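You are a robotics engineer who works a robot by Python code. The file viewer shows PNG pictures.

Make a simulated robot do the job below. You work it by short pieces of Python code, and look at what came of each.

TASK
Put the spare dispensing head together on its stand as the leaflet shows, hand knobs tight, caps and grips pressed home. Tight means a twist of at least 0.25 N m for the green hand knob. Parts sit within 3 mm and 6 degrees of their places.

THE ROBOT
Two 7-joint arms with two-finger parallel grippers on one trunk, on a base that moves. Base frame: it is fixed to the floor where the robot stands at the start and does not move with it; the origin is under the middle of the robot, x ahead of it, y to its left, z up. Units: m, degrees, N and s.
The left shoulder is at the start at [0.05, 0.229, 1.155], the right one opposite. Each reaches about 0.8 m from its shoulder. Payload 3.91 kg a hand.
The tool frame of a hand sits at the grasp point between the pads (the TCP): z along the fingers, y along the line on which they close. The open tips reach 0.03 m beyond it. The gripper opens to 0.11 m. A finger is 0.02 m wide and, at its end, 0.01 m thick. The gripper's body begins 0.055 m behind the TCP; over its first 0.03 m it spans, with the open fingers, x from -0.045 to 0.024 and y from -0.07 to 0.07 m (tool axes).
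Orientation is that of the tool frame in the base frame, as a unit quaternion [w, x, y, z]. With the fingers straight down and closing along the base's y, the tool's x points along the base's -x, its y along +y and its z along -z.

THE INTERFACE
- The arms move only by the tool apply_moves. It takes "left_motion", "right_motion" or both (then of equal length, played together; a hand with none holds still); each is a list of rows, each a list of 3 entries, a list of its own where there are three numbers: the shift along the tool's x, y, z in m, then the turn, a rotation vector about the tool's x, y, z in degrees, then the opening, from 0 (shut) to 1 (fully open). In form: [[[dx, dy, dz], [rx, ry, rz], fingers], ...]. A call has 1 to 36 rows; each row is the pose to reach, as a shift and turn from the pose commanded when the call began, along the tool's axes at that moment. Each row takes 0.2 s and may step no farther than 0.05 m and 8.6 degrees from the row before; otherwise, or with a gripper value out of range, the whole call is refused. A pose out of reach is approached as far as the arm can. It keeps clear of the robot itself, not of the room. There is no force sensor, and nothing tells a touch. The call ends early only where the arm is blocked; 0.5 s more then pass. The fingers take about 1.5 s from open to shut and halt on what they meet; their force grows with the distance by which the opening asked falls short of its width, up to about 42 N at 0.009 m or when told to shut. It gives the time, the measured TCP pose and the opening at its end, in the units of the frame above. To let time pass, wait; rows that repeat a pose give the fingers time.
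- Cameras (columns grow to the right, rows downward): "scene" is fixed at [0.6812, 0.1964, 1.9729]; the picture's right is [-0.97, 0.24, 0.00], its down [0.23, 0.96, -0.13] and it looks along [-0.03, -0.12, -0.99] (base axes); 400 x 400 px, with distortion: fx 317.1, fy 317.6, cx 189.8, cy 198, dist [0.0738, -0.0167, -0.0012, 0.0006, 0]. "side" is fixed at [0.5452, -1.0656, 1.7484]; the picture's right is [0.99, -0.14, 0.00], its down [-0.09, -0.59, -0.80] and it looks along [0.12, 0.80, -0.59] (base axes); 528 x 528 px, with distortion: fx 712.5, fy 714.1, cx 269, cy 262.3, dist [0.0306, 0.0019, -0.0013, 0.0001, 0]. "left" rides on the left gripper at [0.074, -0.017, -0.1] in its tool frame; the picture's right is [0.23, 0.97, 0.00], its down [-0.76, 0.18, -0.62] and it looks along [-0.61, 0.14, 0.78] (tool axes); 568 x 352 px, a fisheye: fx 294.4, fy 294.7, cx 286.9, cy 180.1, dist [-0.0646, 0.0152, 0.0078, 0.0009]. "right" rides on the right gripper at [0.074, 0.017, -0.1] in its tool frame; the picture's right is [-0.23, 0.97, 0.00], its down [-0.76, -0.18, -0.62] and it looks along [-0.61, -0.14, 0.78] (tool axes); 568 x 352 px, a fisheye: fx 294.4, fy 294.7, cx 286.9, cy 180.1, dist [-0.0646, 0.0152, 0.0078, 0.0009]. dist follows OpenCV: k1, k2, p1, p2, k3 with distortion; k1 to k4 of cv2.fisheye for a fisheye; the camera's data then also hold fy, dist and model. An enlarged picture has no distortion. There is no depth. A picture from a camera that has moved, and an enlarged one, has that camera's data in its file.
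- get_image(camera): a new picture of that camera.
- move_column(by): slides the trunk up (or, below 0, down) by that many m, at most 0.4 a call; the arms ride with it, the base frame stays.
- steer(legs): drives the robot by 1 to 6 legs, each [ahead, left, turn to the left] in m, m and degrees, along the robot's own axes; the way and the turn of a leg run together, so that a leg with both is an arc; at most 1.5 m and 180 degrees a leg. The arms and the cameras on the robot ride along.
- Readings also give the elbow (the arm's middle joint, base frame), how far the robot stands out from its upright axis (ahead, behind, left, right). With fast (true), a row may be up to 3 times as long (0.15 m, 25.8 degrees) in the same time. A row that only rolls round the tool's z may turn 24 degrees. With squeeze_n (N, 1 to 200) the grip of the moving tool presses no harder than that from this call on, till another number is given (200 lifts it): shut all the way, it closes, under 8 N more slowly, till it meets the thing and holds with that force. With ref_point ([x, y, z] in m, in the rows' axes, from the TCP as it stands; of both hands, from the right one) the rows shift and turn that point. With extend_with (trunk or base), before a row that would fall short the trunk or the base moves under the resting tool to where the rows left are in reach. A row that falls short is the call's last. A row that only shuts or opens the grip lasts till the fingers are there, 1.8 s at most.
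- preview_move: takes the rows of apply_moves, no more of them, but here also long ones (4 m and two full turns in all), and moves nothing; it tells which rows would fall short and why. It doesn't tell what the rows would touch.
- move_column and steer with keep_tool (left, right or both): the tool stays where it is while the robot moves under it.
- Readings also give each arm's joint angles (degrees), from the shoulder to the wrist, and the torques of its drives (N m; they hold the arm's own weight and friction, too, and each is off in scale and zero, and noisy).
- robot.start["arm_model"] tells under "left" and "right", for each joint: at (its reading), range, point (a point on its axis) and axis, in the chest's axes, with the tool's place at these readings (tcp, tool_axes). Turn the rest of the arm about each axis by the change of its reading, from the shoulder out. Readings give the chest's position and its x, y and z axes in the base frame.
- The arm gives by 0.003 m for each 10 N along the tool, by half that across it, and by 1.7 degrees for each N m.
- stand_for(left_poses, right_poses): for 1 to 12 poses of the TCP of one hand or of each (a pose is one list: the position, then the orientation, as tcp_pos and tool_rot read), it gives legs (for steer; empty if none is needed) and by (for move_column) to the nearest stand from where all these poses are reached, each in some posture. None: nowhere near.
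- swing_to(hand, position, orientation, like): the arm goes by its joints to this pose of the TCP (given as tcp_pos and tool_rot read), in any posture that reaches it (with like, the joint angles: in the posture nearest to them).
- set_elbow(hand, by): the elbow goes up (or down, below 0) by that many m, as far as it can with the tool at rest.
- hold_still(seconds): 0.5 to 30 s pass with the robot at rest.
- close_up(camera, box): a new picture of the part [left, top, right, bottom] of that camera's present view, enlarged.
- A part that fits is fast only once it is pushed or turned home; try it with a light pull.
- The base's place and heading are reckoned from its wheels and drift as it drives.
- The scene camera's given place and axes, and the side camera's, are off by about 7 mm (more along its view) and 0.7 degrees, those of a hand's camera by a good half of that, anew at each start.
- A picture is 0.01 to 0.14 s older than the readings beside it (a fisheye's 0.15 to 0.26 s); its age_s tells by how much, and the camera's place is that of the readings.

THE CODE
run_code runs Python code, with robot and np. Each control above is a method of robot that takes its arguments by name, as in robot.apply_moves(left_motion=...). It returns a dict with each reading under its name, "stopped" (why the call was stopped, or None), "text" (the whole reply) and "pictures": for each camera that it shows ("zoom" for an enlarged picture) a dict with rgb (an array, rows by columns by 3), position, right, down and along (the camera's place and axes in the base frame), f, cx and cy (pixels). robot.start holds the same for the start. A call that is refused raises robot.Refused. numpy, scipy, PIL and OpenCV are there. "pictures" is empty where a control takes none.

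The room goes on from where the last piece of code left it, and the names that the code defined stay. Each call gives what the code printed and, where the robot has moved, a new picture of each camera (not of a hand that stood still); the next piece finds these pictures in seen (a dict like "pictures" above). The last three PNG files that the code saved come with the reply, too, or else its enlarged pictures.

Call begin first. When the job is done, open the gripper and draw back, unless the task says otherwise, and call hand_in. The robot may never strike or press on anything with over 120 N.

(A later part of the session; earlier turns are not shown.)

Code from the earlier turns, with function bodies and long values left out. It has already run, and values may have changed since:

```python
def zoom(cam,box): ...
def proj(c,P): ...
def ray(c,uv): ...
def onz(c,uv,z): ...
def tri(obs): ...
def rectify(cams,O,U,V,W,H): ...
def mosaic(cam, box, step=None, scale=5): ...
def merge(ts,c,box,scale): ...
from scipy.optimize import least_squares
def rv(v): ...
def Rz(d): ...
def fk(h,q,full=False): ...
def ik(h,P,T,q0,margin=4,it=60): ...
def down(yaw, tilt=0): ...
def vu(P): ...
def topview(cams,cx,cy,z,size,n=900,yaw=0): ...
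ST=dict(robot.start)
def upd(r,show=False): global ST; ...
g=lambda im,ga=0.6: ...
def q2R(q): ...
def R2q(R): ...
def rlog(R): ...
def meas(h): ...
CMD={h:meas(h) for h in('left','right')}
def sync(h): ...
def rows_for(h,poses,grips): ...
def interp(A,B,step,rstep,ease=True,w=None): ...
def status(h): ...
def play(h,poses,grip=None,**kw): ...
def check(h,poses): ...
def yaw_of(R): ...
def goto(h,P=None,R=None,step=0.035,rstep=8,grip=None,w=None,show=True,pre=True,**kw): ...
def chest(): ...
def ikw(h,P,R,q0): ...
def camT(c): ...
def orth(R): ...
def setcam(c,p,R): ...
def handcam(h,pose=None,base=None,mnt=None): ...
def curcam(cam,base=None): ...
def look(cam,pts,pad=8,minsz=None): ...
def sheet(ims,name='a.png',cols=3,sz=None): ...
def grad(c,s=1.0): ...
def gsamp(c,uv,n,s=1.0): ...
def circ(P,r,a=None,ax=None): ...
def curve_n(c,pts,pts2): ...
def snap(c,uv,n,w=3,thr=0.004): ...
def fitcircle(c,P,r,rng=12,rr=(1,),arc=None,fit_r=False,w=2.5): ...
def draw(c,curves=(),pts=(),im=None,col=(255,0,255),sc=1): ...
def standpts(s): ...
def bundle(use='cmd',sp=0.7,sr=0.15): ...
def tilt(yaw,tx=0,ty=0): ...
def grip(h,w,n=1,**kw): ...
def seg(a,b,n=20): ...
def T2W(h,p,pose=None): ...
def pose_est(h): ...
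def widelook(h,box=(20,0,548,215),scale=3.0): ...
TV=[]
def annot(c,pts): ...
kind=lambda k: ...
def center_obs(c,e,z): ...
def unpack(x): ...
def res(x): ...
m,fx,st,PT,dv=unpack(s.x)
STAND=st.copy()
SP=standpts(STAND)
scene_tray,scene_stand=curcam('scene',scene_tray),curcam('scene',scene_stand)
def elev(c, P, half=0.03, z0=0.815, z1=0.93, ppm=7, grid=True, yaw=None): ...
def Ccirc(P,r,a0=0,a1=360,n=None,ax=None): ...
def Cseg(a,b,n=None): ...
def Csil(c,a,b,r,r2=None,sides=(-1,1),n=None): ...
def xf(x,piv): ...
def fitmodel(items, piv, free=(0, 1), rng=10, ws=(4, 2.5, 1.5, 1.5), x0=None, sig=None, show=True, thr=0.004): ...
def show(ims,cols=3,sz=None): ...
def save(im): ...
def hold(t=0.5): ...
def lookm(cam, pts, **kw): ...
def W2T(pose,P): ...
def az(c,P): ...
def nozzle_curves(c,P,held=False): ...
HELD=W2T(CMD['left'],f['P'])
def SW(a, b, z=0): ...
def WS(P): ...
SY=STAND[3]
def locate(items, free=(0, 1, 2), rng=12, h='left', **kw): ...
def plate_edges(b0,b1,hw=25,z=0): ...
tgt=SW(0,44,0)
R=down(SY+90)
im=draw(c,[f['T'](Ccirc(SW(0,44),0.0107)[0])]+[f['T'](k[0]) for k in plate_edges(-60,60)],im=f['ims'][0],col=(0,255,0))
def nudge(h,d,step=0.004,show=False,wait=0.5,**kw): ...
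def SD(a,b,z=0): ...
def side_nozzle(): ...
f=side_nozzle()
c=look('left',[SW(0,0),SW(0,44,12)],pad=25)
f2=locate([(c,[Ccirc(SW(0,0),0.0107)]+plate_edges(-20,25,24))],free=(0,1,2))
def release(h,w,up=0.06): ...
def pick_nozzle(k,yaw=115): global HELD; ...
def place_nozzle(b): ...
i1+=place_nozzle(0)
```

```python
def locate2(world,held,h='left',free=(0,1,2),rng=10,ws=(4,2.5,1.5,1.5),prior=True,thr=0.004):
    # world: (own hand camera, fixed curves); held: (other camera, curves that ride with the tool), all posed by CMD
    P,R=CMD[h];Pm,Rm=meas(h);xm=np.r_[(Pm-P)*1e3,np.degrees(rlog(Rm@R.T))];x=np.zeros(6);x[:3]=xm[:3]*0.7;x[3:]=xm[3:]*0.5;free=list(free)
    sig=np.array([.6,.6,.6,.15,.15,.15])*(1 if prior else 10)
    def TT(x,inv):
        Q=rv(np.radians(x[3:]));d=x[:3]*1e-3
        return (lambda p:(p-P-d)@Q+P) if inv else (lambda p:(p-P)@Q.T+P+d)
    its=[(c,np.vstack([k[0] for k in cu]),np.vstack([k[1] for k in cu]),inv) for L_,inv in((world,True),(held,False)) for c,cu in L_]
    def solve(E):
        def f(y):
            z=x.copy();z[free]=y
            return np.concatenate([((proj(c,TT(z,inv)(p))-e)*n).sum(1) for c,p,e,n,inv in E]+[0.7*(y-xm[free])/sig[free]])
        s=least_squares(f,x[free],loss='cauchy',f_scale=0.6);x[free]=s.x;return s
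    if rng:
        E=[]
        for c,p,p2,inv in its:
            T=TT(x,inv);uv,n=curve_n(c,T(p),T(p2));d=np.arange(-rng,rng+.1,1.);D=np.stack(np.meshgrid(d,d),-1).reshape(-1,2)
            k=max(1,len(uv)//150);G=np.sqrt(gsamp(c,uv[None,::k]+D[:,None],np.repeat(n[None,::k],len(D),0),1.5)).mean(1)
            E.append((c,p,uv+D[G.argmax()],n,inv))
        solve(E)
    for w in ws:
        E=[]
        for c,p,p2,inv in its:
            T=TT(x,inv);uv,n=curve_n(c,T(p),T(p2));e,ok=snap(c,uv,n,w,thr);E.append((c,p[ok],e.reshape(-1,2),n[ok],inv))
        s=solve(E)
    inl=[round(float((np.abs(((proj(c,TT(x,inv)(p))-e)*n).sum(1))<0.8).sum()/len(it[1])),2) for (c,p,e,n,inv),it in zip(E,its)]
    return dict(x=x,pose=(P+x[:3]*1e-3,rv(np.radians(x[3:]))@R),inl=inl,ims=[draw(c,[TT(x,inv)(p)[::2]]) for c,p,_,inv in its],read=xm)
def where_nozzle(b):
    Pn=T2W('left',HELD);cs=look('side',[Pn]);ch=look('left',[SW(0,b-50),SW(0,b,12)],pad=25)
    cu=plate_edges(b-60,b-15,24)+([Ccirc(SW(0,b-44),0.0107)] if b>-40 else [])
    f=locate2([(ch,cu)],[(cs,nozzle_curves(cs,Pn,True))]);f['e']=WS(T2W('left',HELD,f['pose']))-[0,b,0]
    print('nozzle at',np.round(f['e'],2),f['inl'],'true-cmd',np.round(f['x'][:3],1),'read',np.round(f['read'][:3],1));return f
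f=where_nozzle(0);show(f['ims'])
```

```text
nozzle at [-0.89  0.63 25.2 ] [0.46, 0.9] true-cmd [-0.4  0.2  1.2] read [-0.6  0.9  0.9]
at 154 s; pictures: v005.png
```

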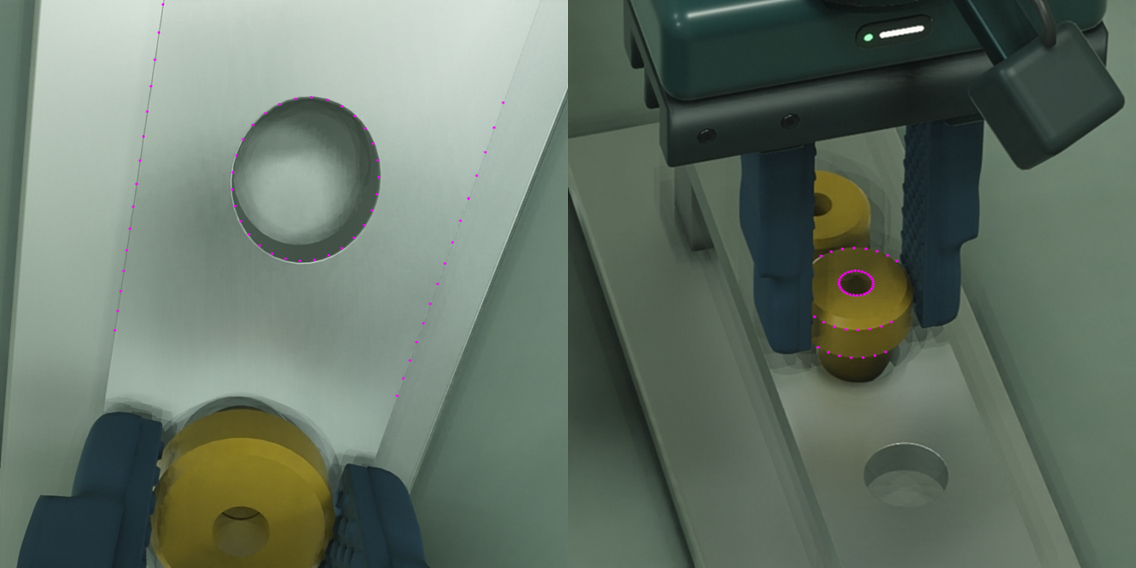

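```python
nudge('left',SD(0.5,-0.4,-12));f=where_nozzle(0);print(status('left'));i1=f['ims'][1:]
assert abs(f['e'][2]-12)<1.2
release('left',0.04,0.085)
goto('left',[0.66,0.05,0.99],down(105),show=False)
goto('left',[0.56,0.27,0.99],down(115),show=False)
P=PT['n1'];goto('left',[P[0],P[1],0.985],down(115),grip=0.046/0.11)
hold();c=look('left',[P],minsz=200);i1.append(draw(c,[k[0] for k in nozzle_curves(c,P)]));show(i1)
```

```text
nozzle at [ 0.32 -0.53 12.39] [0.62, 0.97] true-cmd [ 0.4 -0.5  0.4] read [-0.1 -0.7 -1.2]
left P[ 0.7063 -0.2322  0.9052] dP(mm)[-0.1 -0.7 -1.2] dR[-0.01  0.16 -0.11] w=0.0283 q=[74.1, 32.2, -80.1, 93.1, -103.1, 92.0, -8.6]
left hand would fall short: row 7, 8 (row 7: joint 2, 6 at its end (1 is at the shoulder); short by 0.007 m and 0.0 degrees; another posture of the arm reaches the last pose; with extend_with the robot looks for a place from which the rows are in reach)
Traceback (most recent call last):
  File "code29", line 7, in <module>
    P=PT['n1'];goto('left',[P[0],P[1],0.985],down(115),grip=0.046/0.11)
               ~~~~^^^^^^^^^^^^^^^^^^^^^^^^^^^^^^^^^^^^^^^^^^^^^^^^^^^^
  File "code12", line 7, in goto
    if 'every row is in reach' not in c['text']: print(c['text']);raise RuntimeError('preview')
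                                                                  ^^^^^^^^^^^^^^^^^^^^^^^^^^^^^
RuntimeError: preview
at 164 s; pictures: scene, left, side, 400_zoom.png, 401_zoom.png
```

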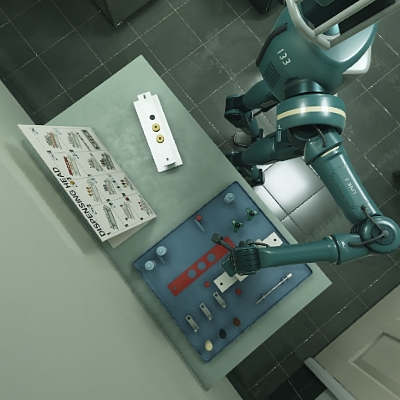

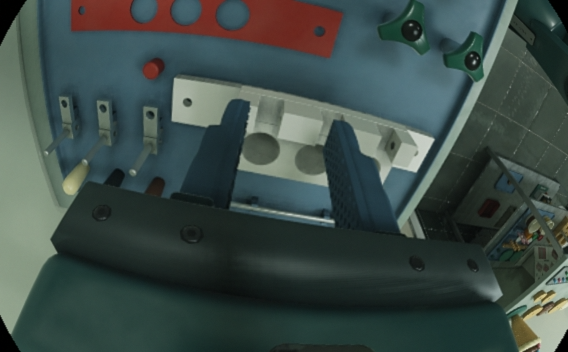

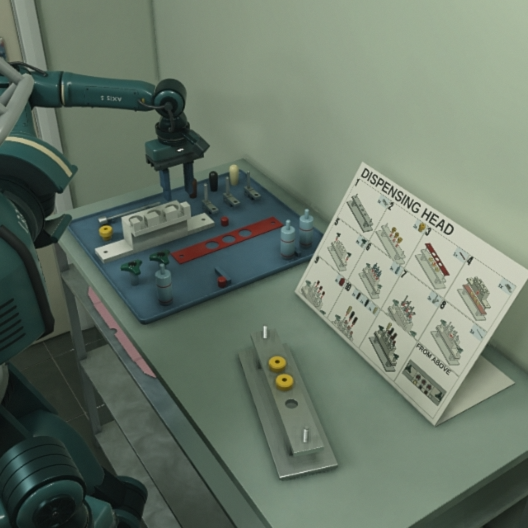

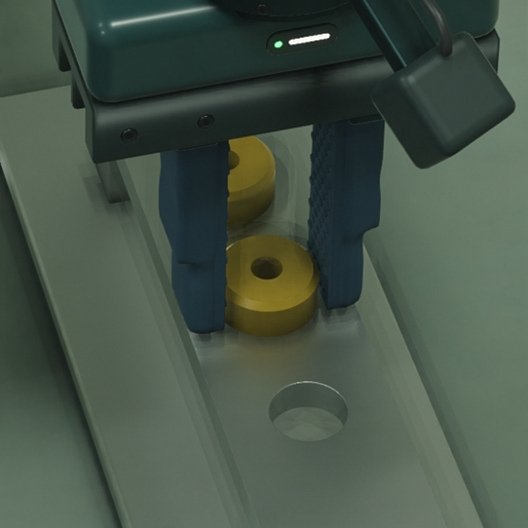

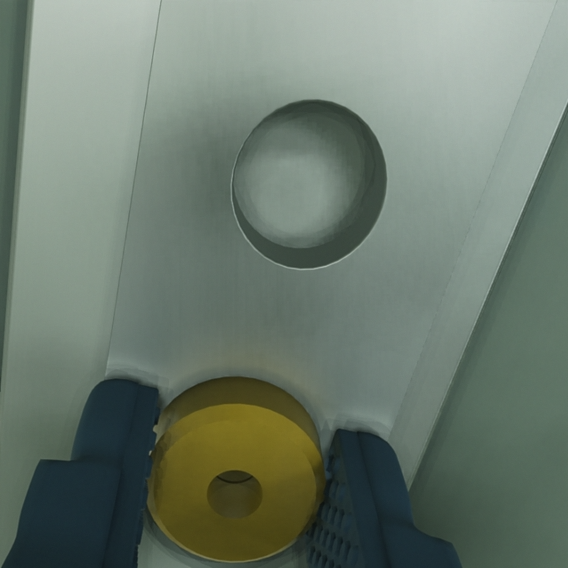

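```python
print(status('left'),ST['left_elbow'])
upd(robot.set_elbow(hand='left',by=0.12));print(status('left'),ST['left_elbow'],ST['chest position'])
for z in (0.985,0.96,0.9):
    print(z,check('left',interp(CMD['left'],(np.array([P[0],P[1],z]),down(115)),0.035,8))['text'])
```

```text
left P[0.5591 0.268  0.9892] dP(mm)[-0.9 -2.  -0.8] dR[ 0.07 -0.32 -0.25] w=0.0401 q=[75.3, 120.9, -80.2, 111.6, -84.2, 84.4, -58.6] [0.2598, 0.2813, 1.2051]
left P[0.5583 0.2674 0.9883] dP(mm)[-1.7 -2.6 -1.7] dR[ 0.13 -0.22 -0.25] w=0.0401 q=[33.6, 129.3, -63.1, 111.7, -65.0, 60.1, -65.6] [0.2928, 0.2459, 1.3225] [0.2082, -0.2277, 1.1638]
0.985 left hand would fall short: row 7, 8 (row 7: joint 2 at its end (1 is at the shoulder); short by 0.018 m and 0.0 degrees; another posture of the arm reaches the last pose; with extend_with the robot looks for a place from which the rows are in reach)
0.96 every row is in reach
0.9 every row is in reach
at 166 s; pictures: scene, side
```

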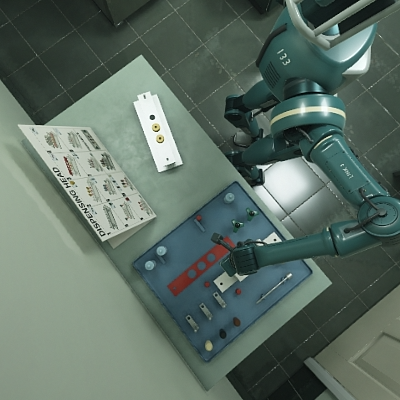

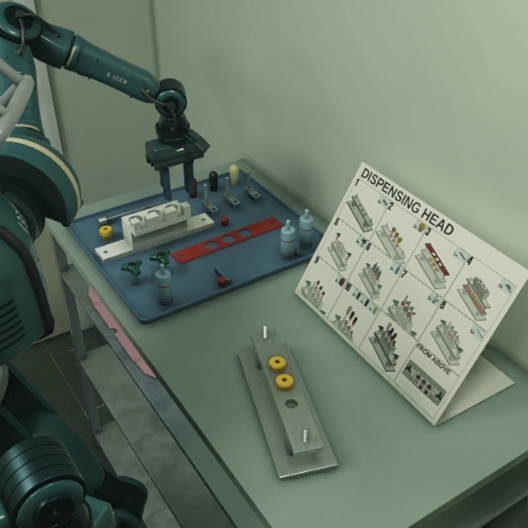

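```python
P=PT['n1']
goto('left',[0.45,0.35,0.985],down(115),grip=0.046/0.11);goto('left',[P[0],P[1],0.945]);goto('left',[P[0],P[1],0.893],step=0.015);hold()
c=look('left',[P]);f=fitmodel([(c,nozzle_curves(c,P))],P,free=(0,1,2),rng=25);assert f['inl']>0.45 and np.abs(f['x'][:3]).max()<3.5
nudge('left',np.r_[f['x'][:2]*0.5e-3,-0.0203],step=0.008)
c=look('left',[P]);f=fitmodel([(c,nozzle_curves(c,P))],P,free=(0,1,2),rng=25);assert f['inl']>0.45
e=W2T(CMD['left'],f['P'])-[0,0,0.02];print(e)
if np.abs(e).max()>0.0009: nudge('left',CMD['left'][1]@e)
w=grip('left',0.0,squeeze_n=20);print('w',w);assert 0.026<w<0.03
goto('left',CMD['left'][0]+[0,0,0.03],step=0.01,show=False);goto('left',[P[0]+0.005,P[1]+0.005,0.95],show=False);goto('left',[0.44,0.37,0.99]);hold()
Pn=T2W('left',[0,0,0.020]);c=look('left',[Pn]);f=fitmodel([(c,nozzle_curves(c,Pn,True))],Pn,free=(0,1,2),rng=25);HELD=W2T(CMD['left'],f['P']);print('held',HELD);show(f['ims'])
```

```text
left P[0.4493 0.3511 0.9827] dP(mm)[-0.7  1.1 -2.3] dR[ 0.17 -0.38 -0.25] w=0.0461 q=[45.3, 140.5, -85.4, 107.5, -61.7, 57.4, -89.6]
left P[0.3924 0.3217 0.9466] dP(mm)[ 1.2 -1.   1.6] dR[ 0.23 -0.28 -0.25] w=0.0461 q=[47.3, 146.6, -96.8, 117.6, -67.2, 47.8, -89.8]
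left P[0.392  0.3217 0.8922] dP(mm)[ 0.8 -1.  -0.8] dR[ 0.13 -0.22 -0.25] w=0.0461 q=[47.6, 139.1, -104.2, 115.8, -72.5, 39.4, -85.6]
fit [-1.23  2.26 -0.57  0.    0.    0.  ] P [0.39   0.3249 0.8522] inl 0.80 mad 0.43
fit [-1.    0.48  0.04  0.    0.    0.  ] P [0.3902 0.3231 0.8528] inl 0.72 mad 0.37
[ 0.0004  0.0006 -0.0001]
w 0.0285
left P[0.4404 0.3701 0.9884] dP(mm)[ 0.4  0.1 -1.6] dR[ 0.04 -0.16 -0.25] w=0.0285 q=[45.7, 140.7, -86.3, 103.5, -59.8, 59.1, -94.2]
fit [ 0.29 -0.54  0.41  0.    0.    0.  ] P [0.4403 0.3695 0.9704] inl 0.57 mad 0.43
held [ 0.0006 -0.      0.0196]
at 179 s; pictures: scene, left, side, v006.png
```

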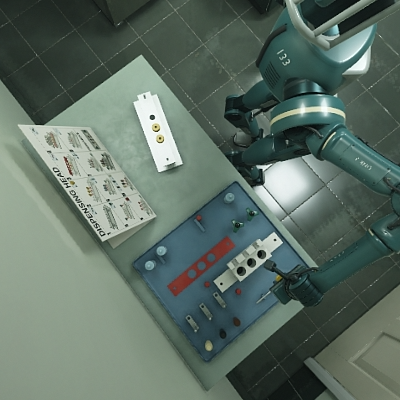

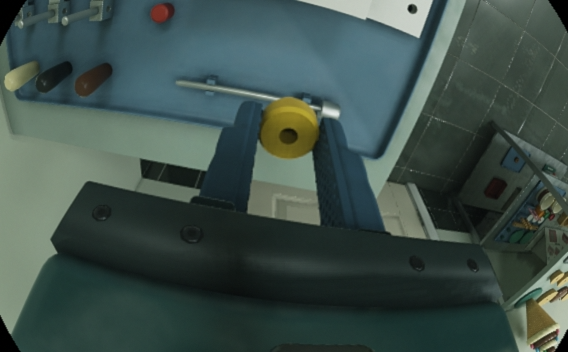

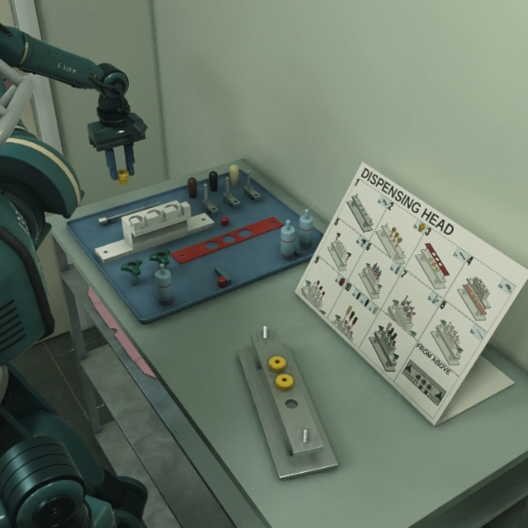

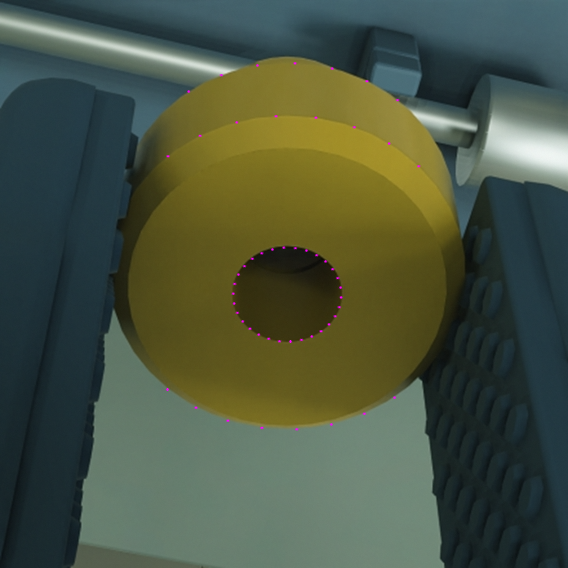

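```python
goto('left',[0.58,0.27,1.0],down(115));print(ST['left_elbow'])
upd(robot.set_elbow(hand='left',by=-0.09));print(status('left'),ST['left_elbow'])
b=-44;R=down(SY+90);goto('left',[0.66,0.05,0.995],down(105))
tg=lambda z:SW(0,b,z)-R@HELD
goto('left',tg(65),R);goto('left',tg(31),R,step=0.012);hold()
def where_nozzle(b):
    Pn=T2W('left',HELD);cs=look('side',[Pn]);ch=look('left',[SW(0,b-30),SW(0,b+44,12)],pad=25)
    cu=plate_edges(b-45,b-15,24)+[Ccirc(NZ[0],0.0044)]
    f=locate2([(ch,cu)],[(cs,nozzle_curves(cs,Pn,True))]);f['e']=WS(T2W('left',HELD,f['pose']))-[0,b,0]
    print('nozzle at',np.round(f['e'],2),f['inl'],'true-cmd',np.round(f['x'][:3],1),'read',np.round(f['read'][:3],1));return f
NZ=[SW(0.3,-0.5,12)]
f=where_nozzle(b);e=f['e'];i1=f['ims'];assert np.abs(e[:2]).max()<2.5
nudge('left',SD(-e[0]*.7,-e[1]*.7,-7));f=where_nozzle(b);e=f['e'];assert np.abs(e[:2]).max()<1.6
nudge('left',SD(-e[0]*.5,-e[1]*.5,-12));f=where_nozzle(b);print(status('left'));show(i1+f['ims'][1:])
```

```text
left P[0.5805 0.2687 0.9982] dP(mm)[ 0.5 -1.3 -1.8] dR[ 0.19 -0.12 -0.25] w=0.0285 q=[29.6, 127.5, -58.0, 107.8, -62.9, 61.9, -66.0]
[0.3098, 0.246, 1.3204]
left P[0.5802 0.2687 0.9984] dP(mm)[ 0.2 -1.3 -1.6] dR[ 0.19 -0.12  0.  ] w=0.0285 q=[63.5, 118.5, -70.9, 107.8, -79.7, 81.9, -59.0] [0.2817, 0.2798, 1.2263]
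left P[0.6592 0.0492 0.9951] dP(mm)[-0.8 -0.8  0.1] dR[-0.05 -0.25  0.11] w=0.0285 q=[62.4, 83.5, -56.1, 117.9, -89.8, 96.9, -25.9]
left P[ 0.7109 -0.2743  0.958 ] dP(mm)[-0.3 -0.2 -1. ] dR[-0.23 -0.26  0.05] w=0.0285 q=[76.3, 24.1, -73.0, 87.8, -103.4, 100.4, -7.4]
left P[ 0.7112 -0.2738  0.9257] dP(mm)[0.  0.3 0.7] dR[-0.23 -0.26  0.21] w=0.0285 q=[73.3, 24.0, -74.9, 86.8, -105.9, 96.9, -8.2]
nozzle at [ 1.02 -0.84 31.68] [0.91, 0.89] true-cmd [ 1.1 -0.7  0.7] read [0.  0.4 1.1]
nozzle at [-1.09  0.12 25.69] [0.91, 0.94] true-cmd [-0.3 -0.5  1.7] read [ 0.5 -1.3  2.1]
nozzle at [-0.43  0.43 12.85] [0.92, 0.97] true-cmd [-0.2 -0.1  0.9] read [0.4 0.2 1.5]
left P[ 0.7113 -0.2734  0.9075] dP(mm)[0.4 0.2 1.5] dR[-0.09  0.24  0.05] w=0.0285 q=[71.7, 24.1, -75.8, 86.3, -106.9, 95.1, -8.7]
at 192 s; pictures: scene, left, side, v007.png
```

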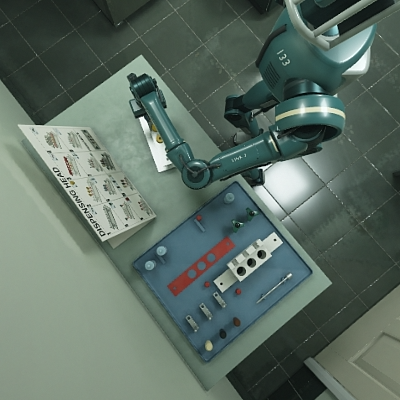

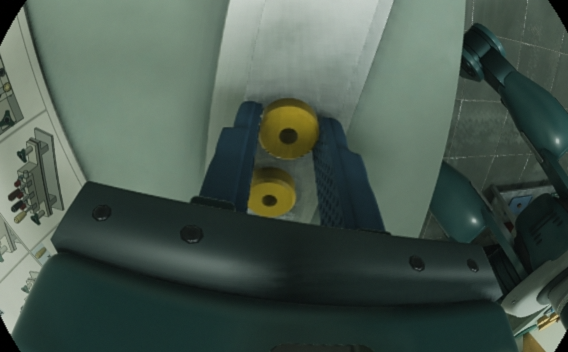

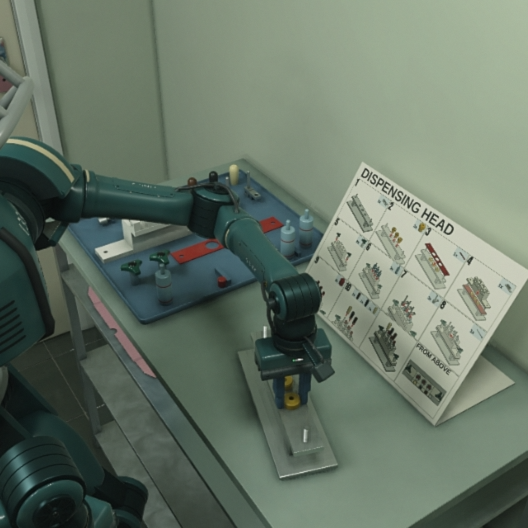

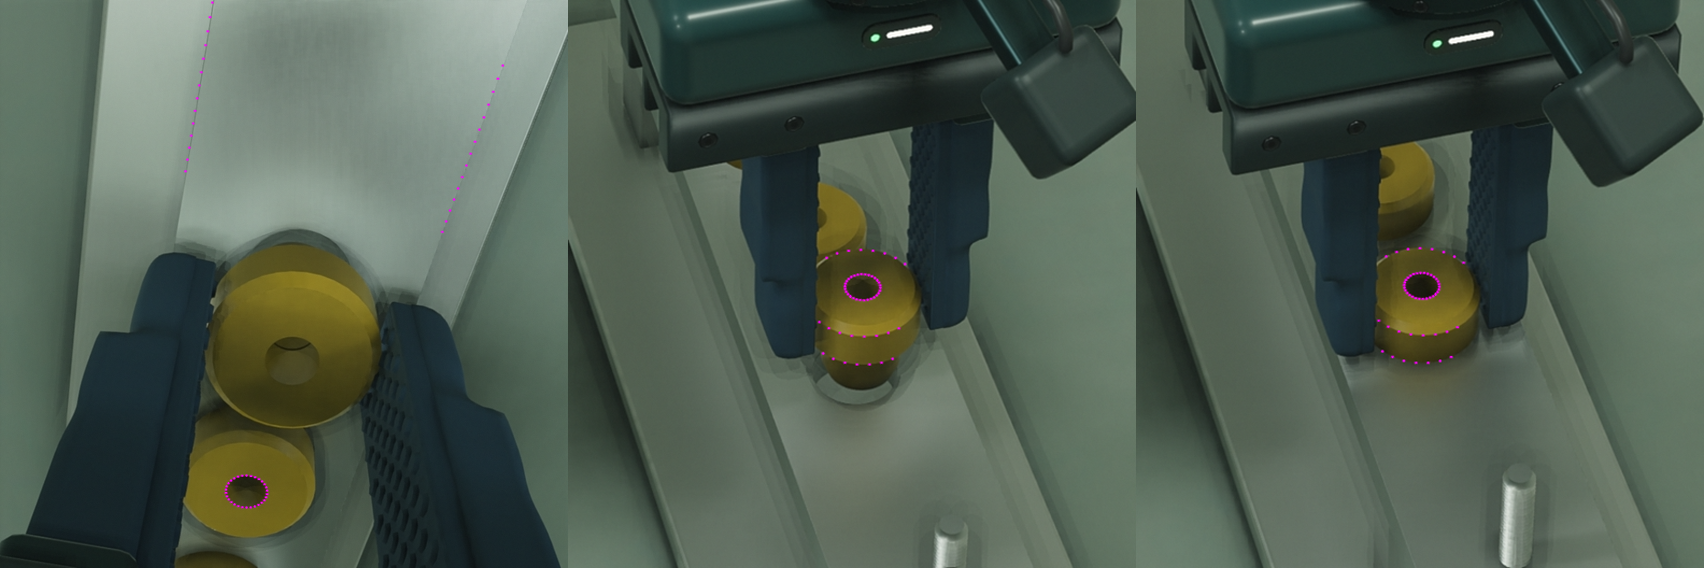

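```python
release('left',0.04,0.09)
goto('left',[0.66,0.06,1.0],down(140),show=False)
cs=look('side',[SW(0,0,10)]);NZ=[];ims=[]
for b in(-44,0,44):
    Pn=SW(0,b,12);f=fitmodel([(cs,nozzle_curves(cs,Pn))],Pn,rng=8,show=False);NZ.append(f['P']);print(WS(f['P']),f['inl'])
ims.append(cs)
GC=(PT['gh1']+PT['gh2'])/2;d=PT['gh2']-PT['gh1'];GY=np.degrees(np.arctan2(d[1],d[0]));print(GC,GY)
def gasket_curves(P,yaw,hw=0.022,small=False,span=0.11):
    ex,ey=Rz(yaw)[:,0],Rz(yaw)[:,1];P=np.array(P)
    cu=[Ccirc(P+ex*t,0.01535) for t in(-0.044,0,0.044)]
    if hw: cu+=[Cseg(P-ex*span+ey*s*hw,P+ex*span+ey*s*hw,40) for s in(-1,1)]
    if small: cu+=[Ccirc(P+ex*t,0.005) for t in(-0.122,0.122)]
    return cu
for c in (TV[0],TV[5],scene_tray):
    for s in(-1,1):
        ex,ey=Rz(GY)[:,0],Rz(GY)[:,1]
        f=fitmodel([(c,[Cseg(GC-ex*.1+ey*s*.022,GC+ex*.1+ey*s*.022,60)])],GC,rng=0,ws=(8,4,2),show=False);print(s,round(22+s*f['x'][:3]@ey,2),end='; ')
goto('left',[GC[0],GC[1],0.99],down(GY+180),grip=0.056/0.11)
goto('left',[GC[0],GC[1],0.875],step=0.02);hold()
c=look('left',[GC+ex*0.06,GC-ex*0.06],pad=10);f=fitmodel([(c,gasket_curves(GC,GY,0))],GC,free=(0,1,2,5),rng=15);show(ims+f['ims'])
```

```text
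[ -0.1873 -43.0346  12.    ] 0.9927536231884058
[ 0.4697 -0.2204 12.    ] 0.9710144927536232
[ 0.4659 44.0239 12.    ] 0.9710144927536232
[0.6652 0.2809 0.8276] 25.354623301617437
-1 22.9; 1 22.9; -1 22.92; 1 22.89; -1 22.99; 1 23.14; left P[0.6651 0.2815 0.9907] dP(mm)[-0.1  0.6  0.7] dR[-0.09 -0.14  0.19] w=0.0564 q=[66.4, 101.5, -67.7, 89.9, -85.5, 89.1, 30.2]
left P[0.6644 0.2808 0.8763] dP(mm)[-0.8 -0.1  1.3] dR[ 0.03 -0.11  0.19] w=0.0564 q=[57.5, 97.6, -79.7, 87.1, -84.6, 68.3, 29.7]
fit [ 0.02 -0.34 -0.68  0.    0.   -0.05] P [0.6652 0.2806 0.8269] inl 1.00 mad 0.13
at 203 s; pictures: scene, left, side, v008.png
```

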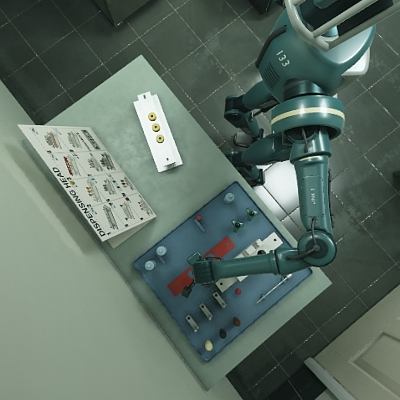

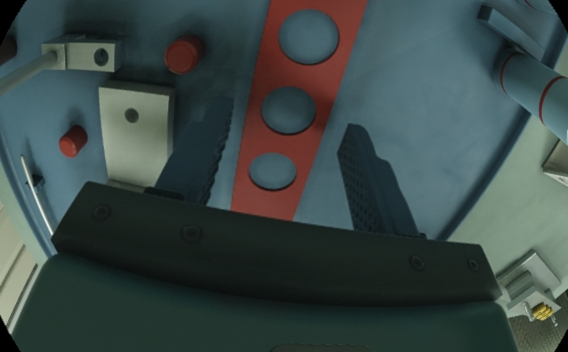

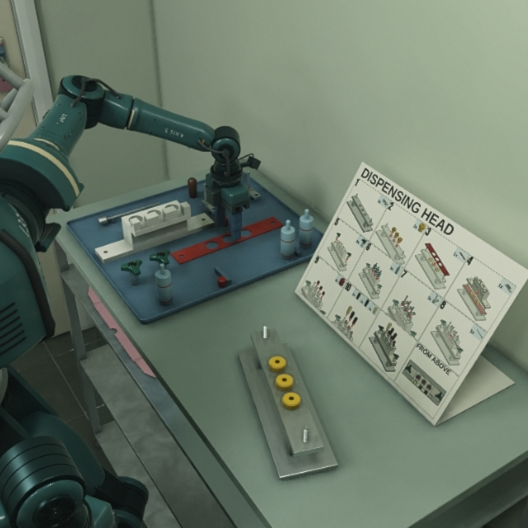

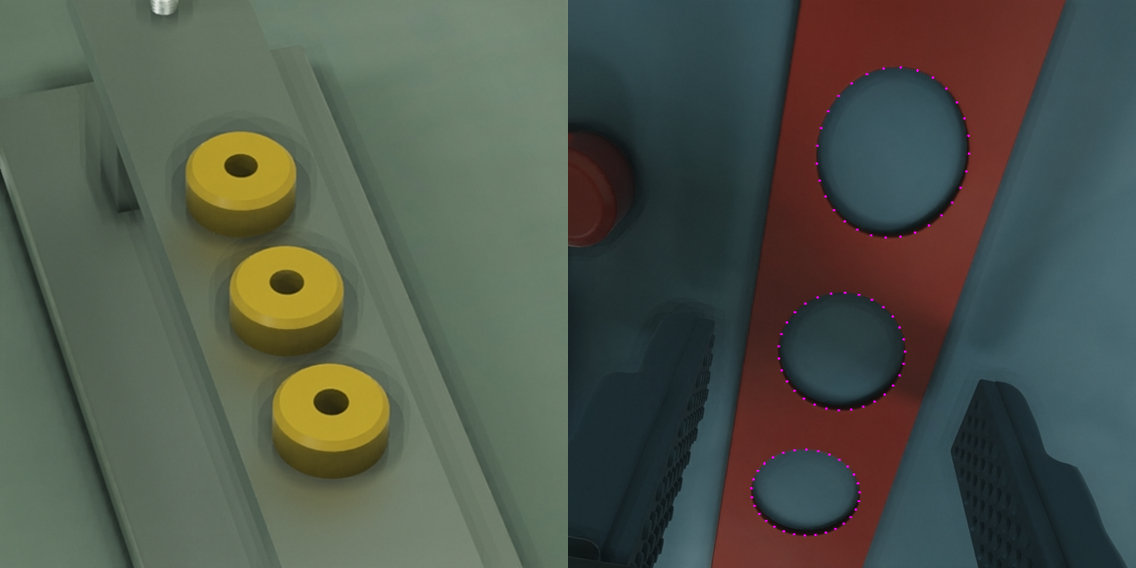

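```python
def gasket_in_tool(P=None,free=(0,1,2,5),rng=15):
    P=GC if P is None else P;yaw=yaw_of(CMD['left'][1])-180;ex=Rz(yaw)[:,0]
    c=look('left',[P+ex*0.06,P-ex*0.06],pad=10);f=fitmodel([(c,gasket_curves(P,yaw,0))],P,free=free,rng=rng,show=False)
    f['t']=W2T(CMD['left'],f['P']);print('cmd z %.4f'%CMD['left'][0][2],'gasket in tool',np.round(f['t']*1e3,2),np.round(f['x'][3:],2),round(f['inl'],2),'read dz',round((meas('left')[0]-CMD['left'][0])[2]*1e3,1),ST['left_joint torques']);return f
for z in (0.859,0.856,0.855,0.854,0.853):
    goto('left',[GC[0],GC[1],z],step=0.005,show=False);hold();f=gasket_in_tool()
show(f['ims']+[look('side',[GC])])
```

```text
cmd z 0.8590 gasket in tool [ 0.07 -1.73 31.38] [ 0.    0.   -0.03] 1.0 read dz 0.1 [4.97, 8.56, 5.13, -0.61, -0.1, -0.05, 0.03]
cmd z 0.8560 gasket in tool [ 0.76 -0.91 29.05] [ 0.    0.   -0.05] 1.0 read dz -0.4 [4.93, 7.92, 5.03, -0.69, -0.09, -0.01, 0.06]
cmd z 0.8550 gasket in tool [ 0.63 -1.1  27.62] [ 0.    0.   -0.05] 1.0 read dz -0.5 [4.93, 8.14, 5.0, -0.38, -0.1, -0.04, 0.02]
cmd z 0.8540 gasket in tool [ 0.62 -1.1  27.69] [ 0.    0.   -0.06] 1.0 read dz 0.5 [4.31, 7.28, 4.4, -0.31, -0.09, -0.03, 0.04]
cmd z 0.8530 gasket in tool [ 0.64 -1.12 27.6 ] [ 0.    0.   -0.07] 1.0 read dz 1.5 [4.04, 6.94, 3.67, -0.56, -0.07, -0.1, 0.02]
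at 209 s; pictures: scene, left, side, v009.png
```

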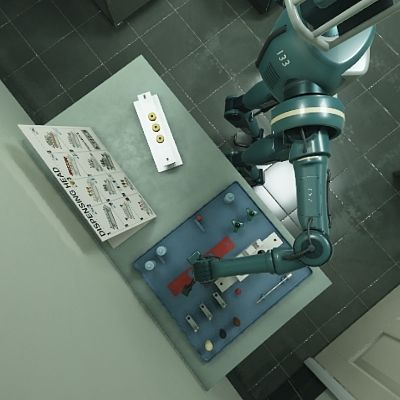

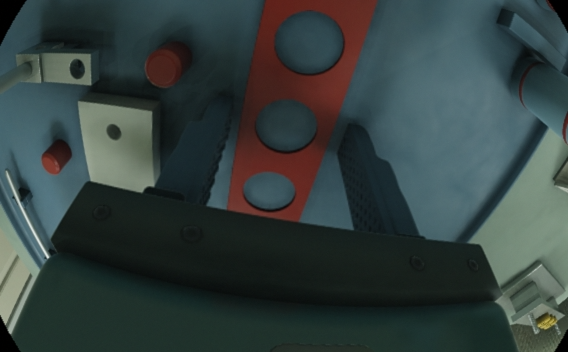

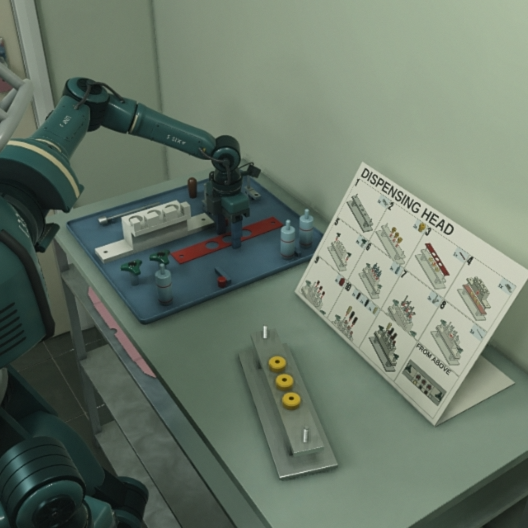

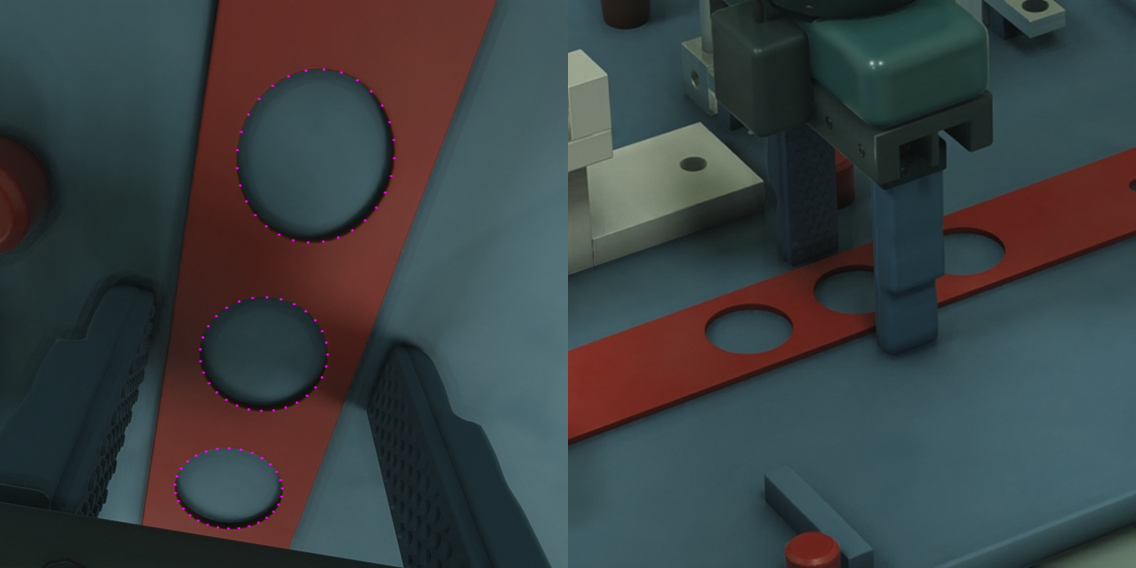

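```python
goto('left',[GC[0],GC[1],0.8546],show=False);hold()
print(grip('left',0.0,squeeze_n=15));hold();f=gasket_in_tool()
nudge('left',[0,0,0.008],step=0.003)
f=gasket_in_tool(T2W('left',f['t']),free=(0,1,2,3,4,5));print(ST['left_gripper_width'])
show(f['ims']+[look('side',[PT['gh1'],PT['gh2']],pad=15)])
```

```text
0.0453
cmd z 0.8546 gasket in tool [ 0.02 -0.   27.79] [ 0.    0.   -0.09] 0.99 read dz -0.2 [4.29, 7.78, 4.19, -0.64, -0.06, 0.0, 0.03]
cmd z 0.8626 gasket in tool [ 0.02 -0.02 27.65] [-0.36 -0.22 -0.09] 0.95 read dz 0.7 [4.85, 7.8, 5.09, -0.58, -0.1, -0.04, 0.0]
0.0453
at 214 s; pictures: scene, left, side, v010.png
```

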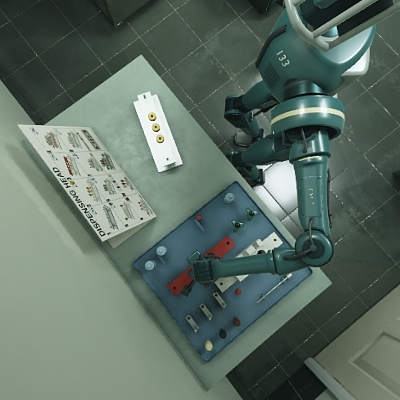

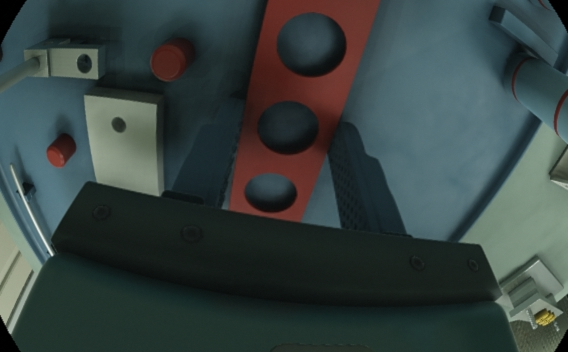

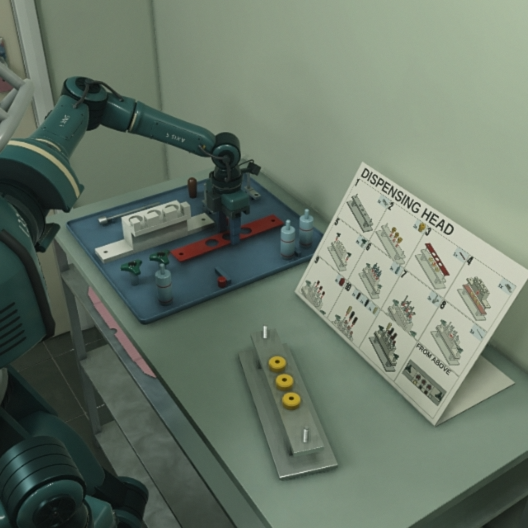

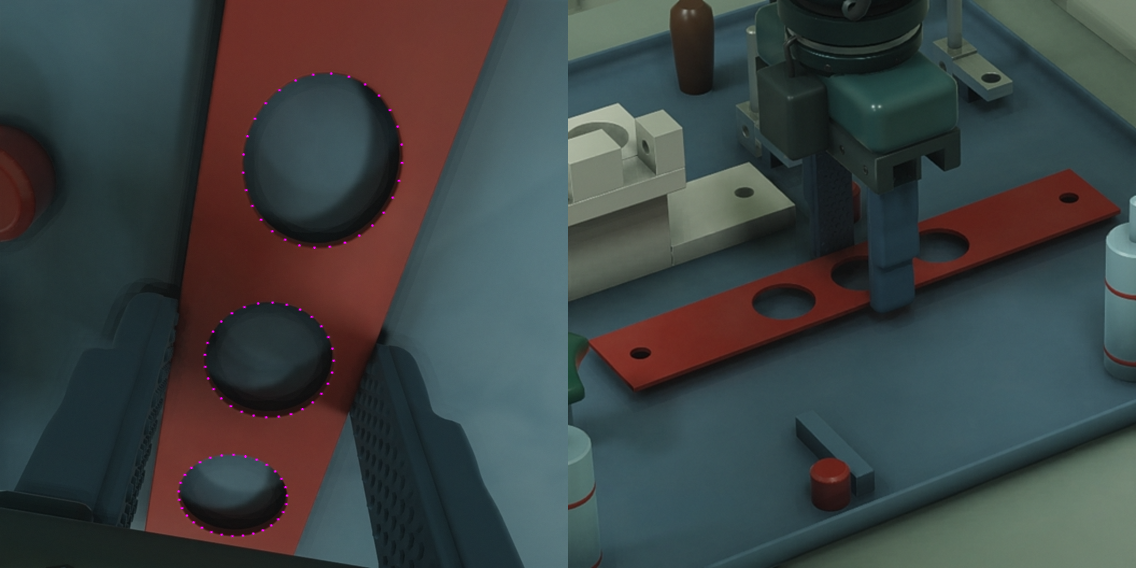

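```python
goto('left',[GC[0],GC[1],0.995],step=0.015)
goto('left',[0.65,0.08,0.995],down(160),step=0.02,rstep=5)
R=down(SY+90);goto('left',SW(0,0,110),R,step=0.02,rstep=5);hold()
Pn=T2W('left',[0,0,0.0277]);ex=Rz(SY+90)[:,0]
c=look('left',[Pn+ex*0.06,Pn-ex*0.06],pad=10);f=fitmodel([(c,gasket_curves(Pn,SY+90,0.023,span=0.05))],Pn,free=(0,1,2,3,4,5),rng=8);HELD=W2T(CMD['left'],f['P']);print(HELD)
goto('left',SW(0,0,36+2.5)-R@HELD,step=0.01);hold()
def where_gasket():
    Pn=T2W('left',HELD);yaw=yaw_of(CMD['left'][1]);ex=Rz(yaw)[:,0];ey=Rz(yaw)[:,1]
    c1=look('side',[Pn-ex*0.122,SP[3]]);c2=look('side',[Pn+ex*0.122,SP[4]]);ch=look('left',[Pn+ex*0.06,Pn-ex*0.06],pad=10)
    return c1,c2,ch
cs=where_gasket();show(cs)
```

```text
left P[0.6651 0.2786 0.9942] dP(mm)[-0.1 -2.3 -0.8] dR[-0.11 -0.03  0.19] w=0.0453 q=[66.4, 101.6, -67.2, 90.3, -85.4, 89.6, 30.5]
left P[0.6507 0.0796 0.9944] dP(mm)[ 0.7 -0.4 -0.6] dR[ 0.21 -0.15 -0.04] w=0.0453 q=[65.4, 89.8, -60.5, 118.3, -88.0, 94.3, 23.9]
left P[ 0.7046 -0.2328  0.9845] dP(mm)[-1.7 -1.8  0.1] dR[ 0.02 -0.32 -0.19] w=0.0453 q=[78.1, 31.7, -71.8, 95.3, -99.5, 102.5, -7.4]
fit [ 0.    0.11 -0.52  0.18  0.22 -0.07] P [ 0.7063 -0.2309  0.9562] inl 0.79 mad 0.18
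[-0.0001 -0.      0.0282]
left P[ 0.7064 -0.2299  0.9399] dP(mm)[ 0.1  1.2 -1.2] dR[ 0.17 -0.15 -0.11] w=0.0453 q=[74.0, 32.1, -74.2, 94.6, -103.2, 98.1, -8.3]
at 226 s; pictures: scene, left, side, v011.png
```

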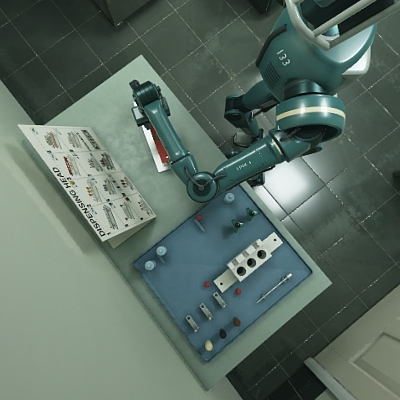

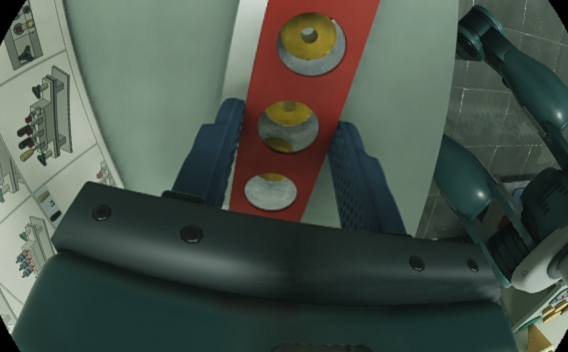

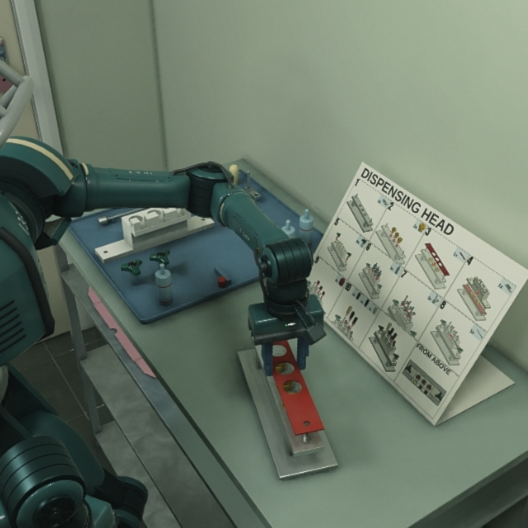

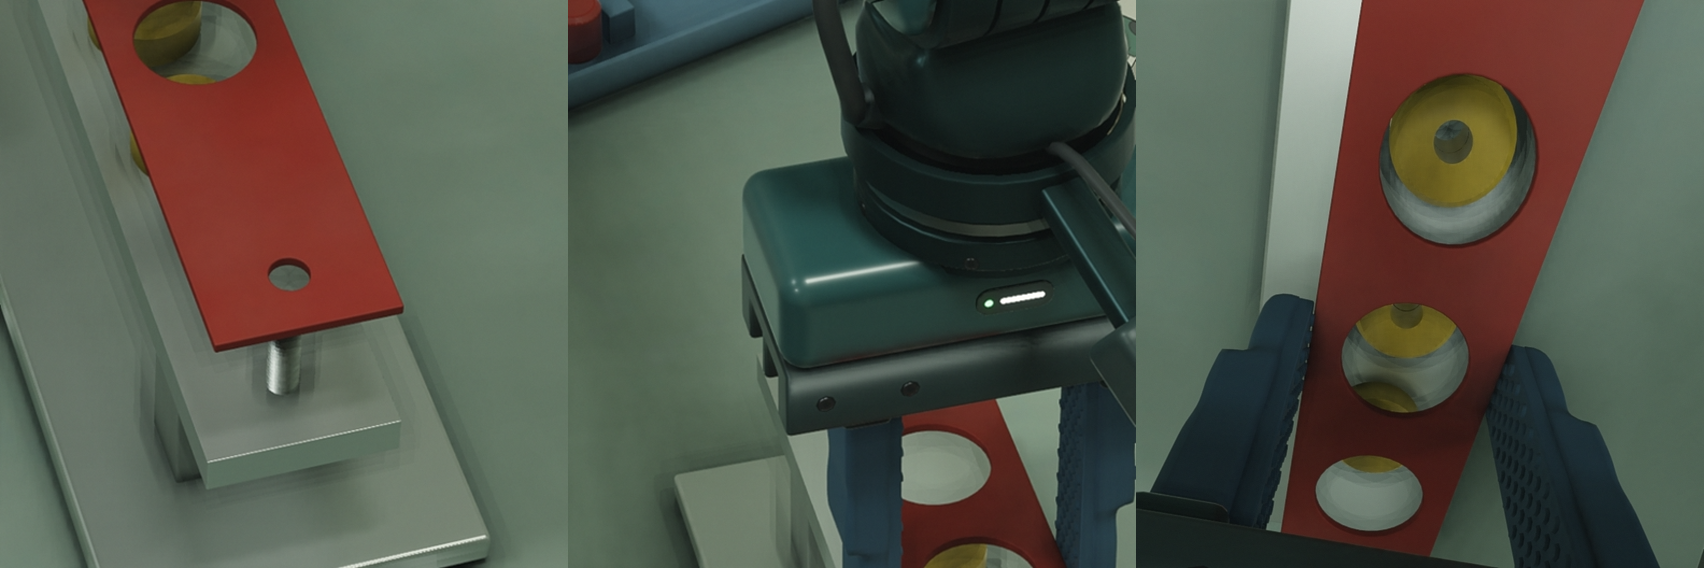

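```python
HELD=np.array([0,0,0.0279])
def where_gasket():
    Pn=T2W('left',HELD);yaw=yaw_of(CMD['left'][1]);ex=Rz(yaw)[:,0];ey=Rz(yaw)[:,1]
    c1=look('side',[Pn-ex*0.135,Pn+ex*0.05]);c2=look('scene',[Pn+ex*0.1]);ch=look('left',[Pn-ex*0.065,Pn],pad=10)
    h1=[Ccirc(Pn-ex*0.122,0.005),Ccirc(Pn-ex*0.044,0.01535),Ccirc(Pn,0.01535),Cseg(Pn-ex*.135+ey*-.023,Pn-ex*.03+ey*-.023,40)]
    h2=[Ccirc(Pn+ex*0.122,0.005),Cseg(Pn+ex*.135+ey*.023,Pn+ex*.05+ey*.023,30)]
    f=locate2([(ch,[Ccirc(NZ[0],0.0044)])],[(c1,h1),(c2,h2)],free=(0,1,2,5),rng=8)
    E=np.array([WS(T2W('left',HELD+[s*0.122,0,0],f['pose']))-[0,-s*122,0] for s in(1,-1)]);f['E']=E;f['e']=E.mean(0);f['dy']=np.degrees((E[0,0]-E[1,0])/244)
    print('holes off',np.round(E,2).tolist(),'yaw',round(f['dy'],2),f['inl'],'true-cmd',np.round(f['x'],2),'read',np.round(f['read'],2));return f
f=where_gasket();show(f['ims'])
```

```text
holes off [[0.63, 0.92, 38.09], [0.62, 0.92, 38.42]] yaw 0.0 [0.67, 0.91, 0.53] true-cmd [ 0.48  1.05 -0.57  0.09 -0.08  0.  ] read [ 0.07  1.04 -1.02  0.17 -0.15 -0.11]
at 226 s; pictures: v012.png
```

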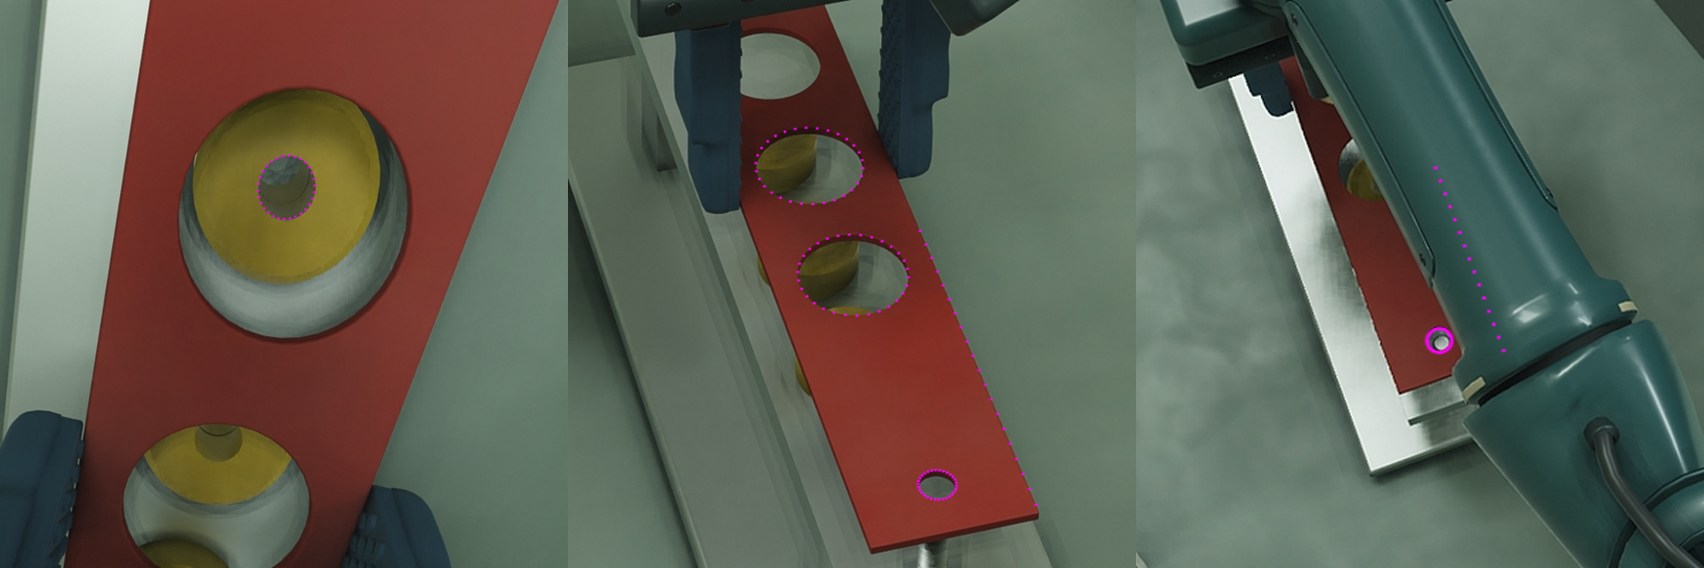

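```python
def descend(where,zs,f,gain=0.6,lim=1.6,yawgain=0.6,zlim=2.2,step=0.003):
    for z in zs:
        e=f['e'];dz=z-WS(T2W('left',HELD))[2]
        Rn=Rz(-yawgain*f['dy'])@CMD['left'][1] if abs(f.get('dy',0))>0.15 else CMD['left'][1]
        goto('left',CMD['left'][0]+SD(-gain*e[0],-gain*e[1],dz),Rn,step=step,show=False,pre=False);hold()
        f=where()
        if np.abs(f['e'][:2]).max()>lim or abs(f['e'][2]-z)>zlim: print('HALT');return f,False
    return f,True
f,ok=descend(where_gasket,[34,30,26,16],f)
show(f['ims'])
```

```text
holes off [[-0.99, -0.73, 33.83], [-0.86, -0.73, 34.16]] yaw -0.03 [0.75, 0.92, 0.58] true-cmd [-0.57 -0.17 -0.01  0.09 -0.08 -0.03] read [-0.12 -1.17  0.2   0.17 -0.15 -0.11]
holes off [[0.04, 0.1, 30.39], [0.23, 0.1, 30.71]] yaw -0.05 [0.72, 0.9, 0.47] true-cmd [-0.11  0.27  0.55  0.09 -0.08 -0.05] read [-0.12 -0.17 -0.5   0.17 -0.15 -0.11]
holes off [[0.27, 0.17, 26.12], [0.53, 0.17, 26.44]] yaw -0.06 [0.68, 0.83, 0.49] true-cmd [ 0.22  0.44  0.28  0.09 -0.08 -0.06] read [ 0.85  0.3   1.5   0.17 -0.15 -0.11]
holes off [[-0.02, -0.52, 16.17], [0.21, -0.52, 16.5]] yaw -0.05 [0.72, 0.8, 0.23] true-cmd [ 0.22 -0.15  0.34  0.09 -0.08 -0.05] read [ 0.48 -0.47  0.7   0.17 -0.15 -0.11]
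at 232 s; pictures: scene, left, side, v013.png
```

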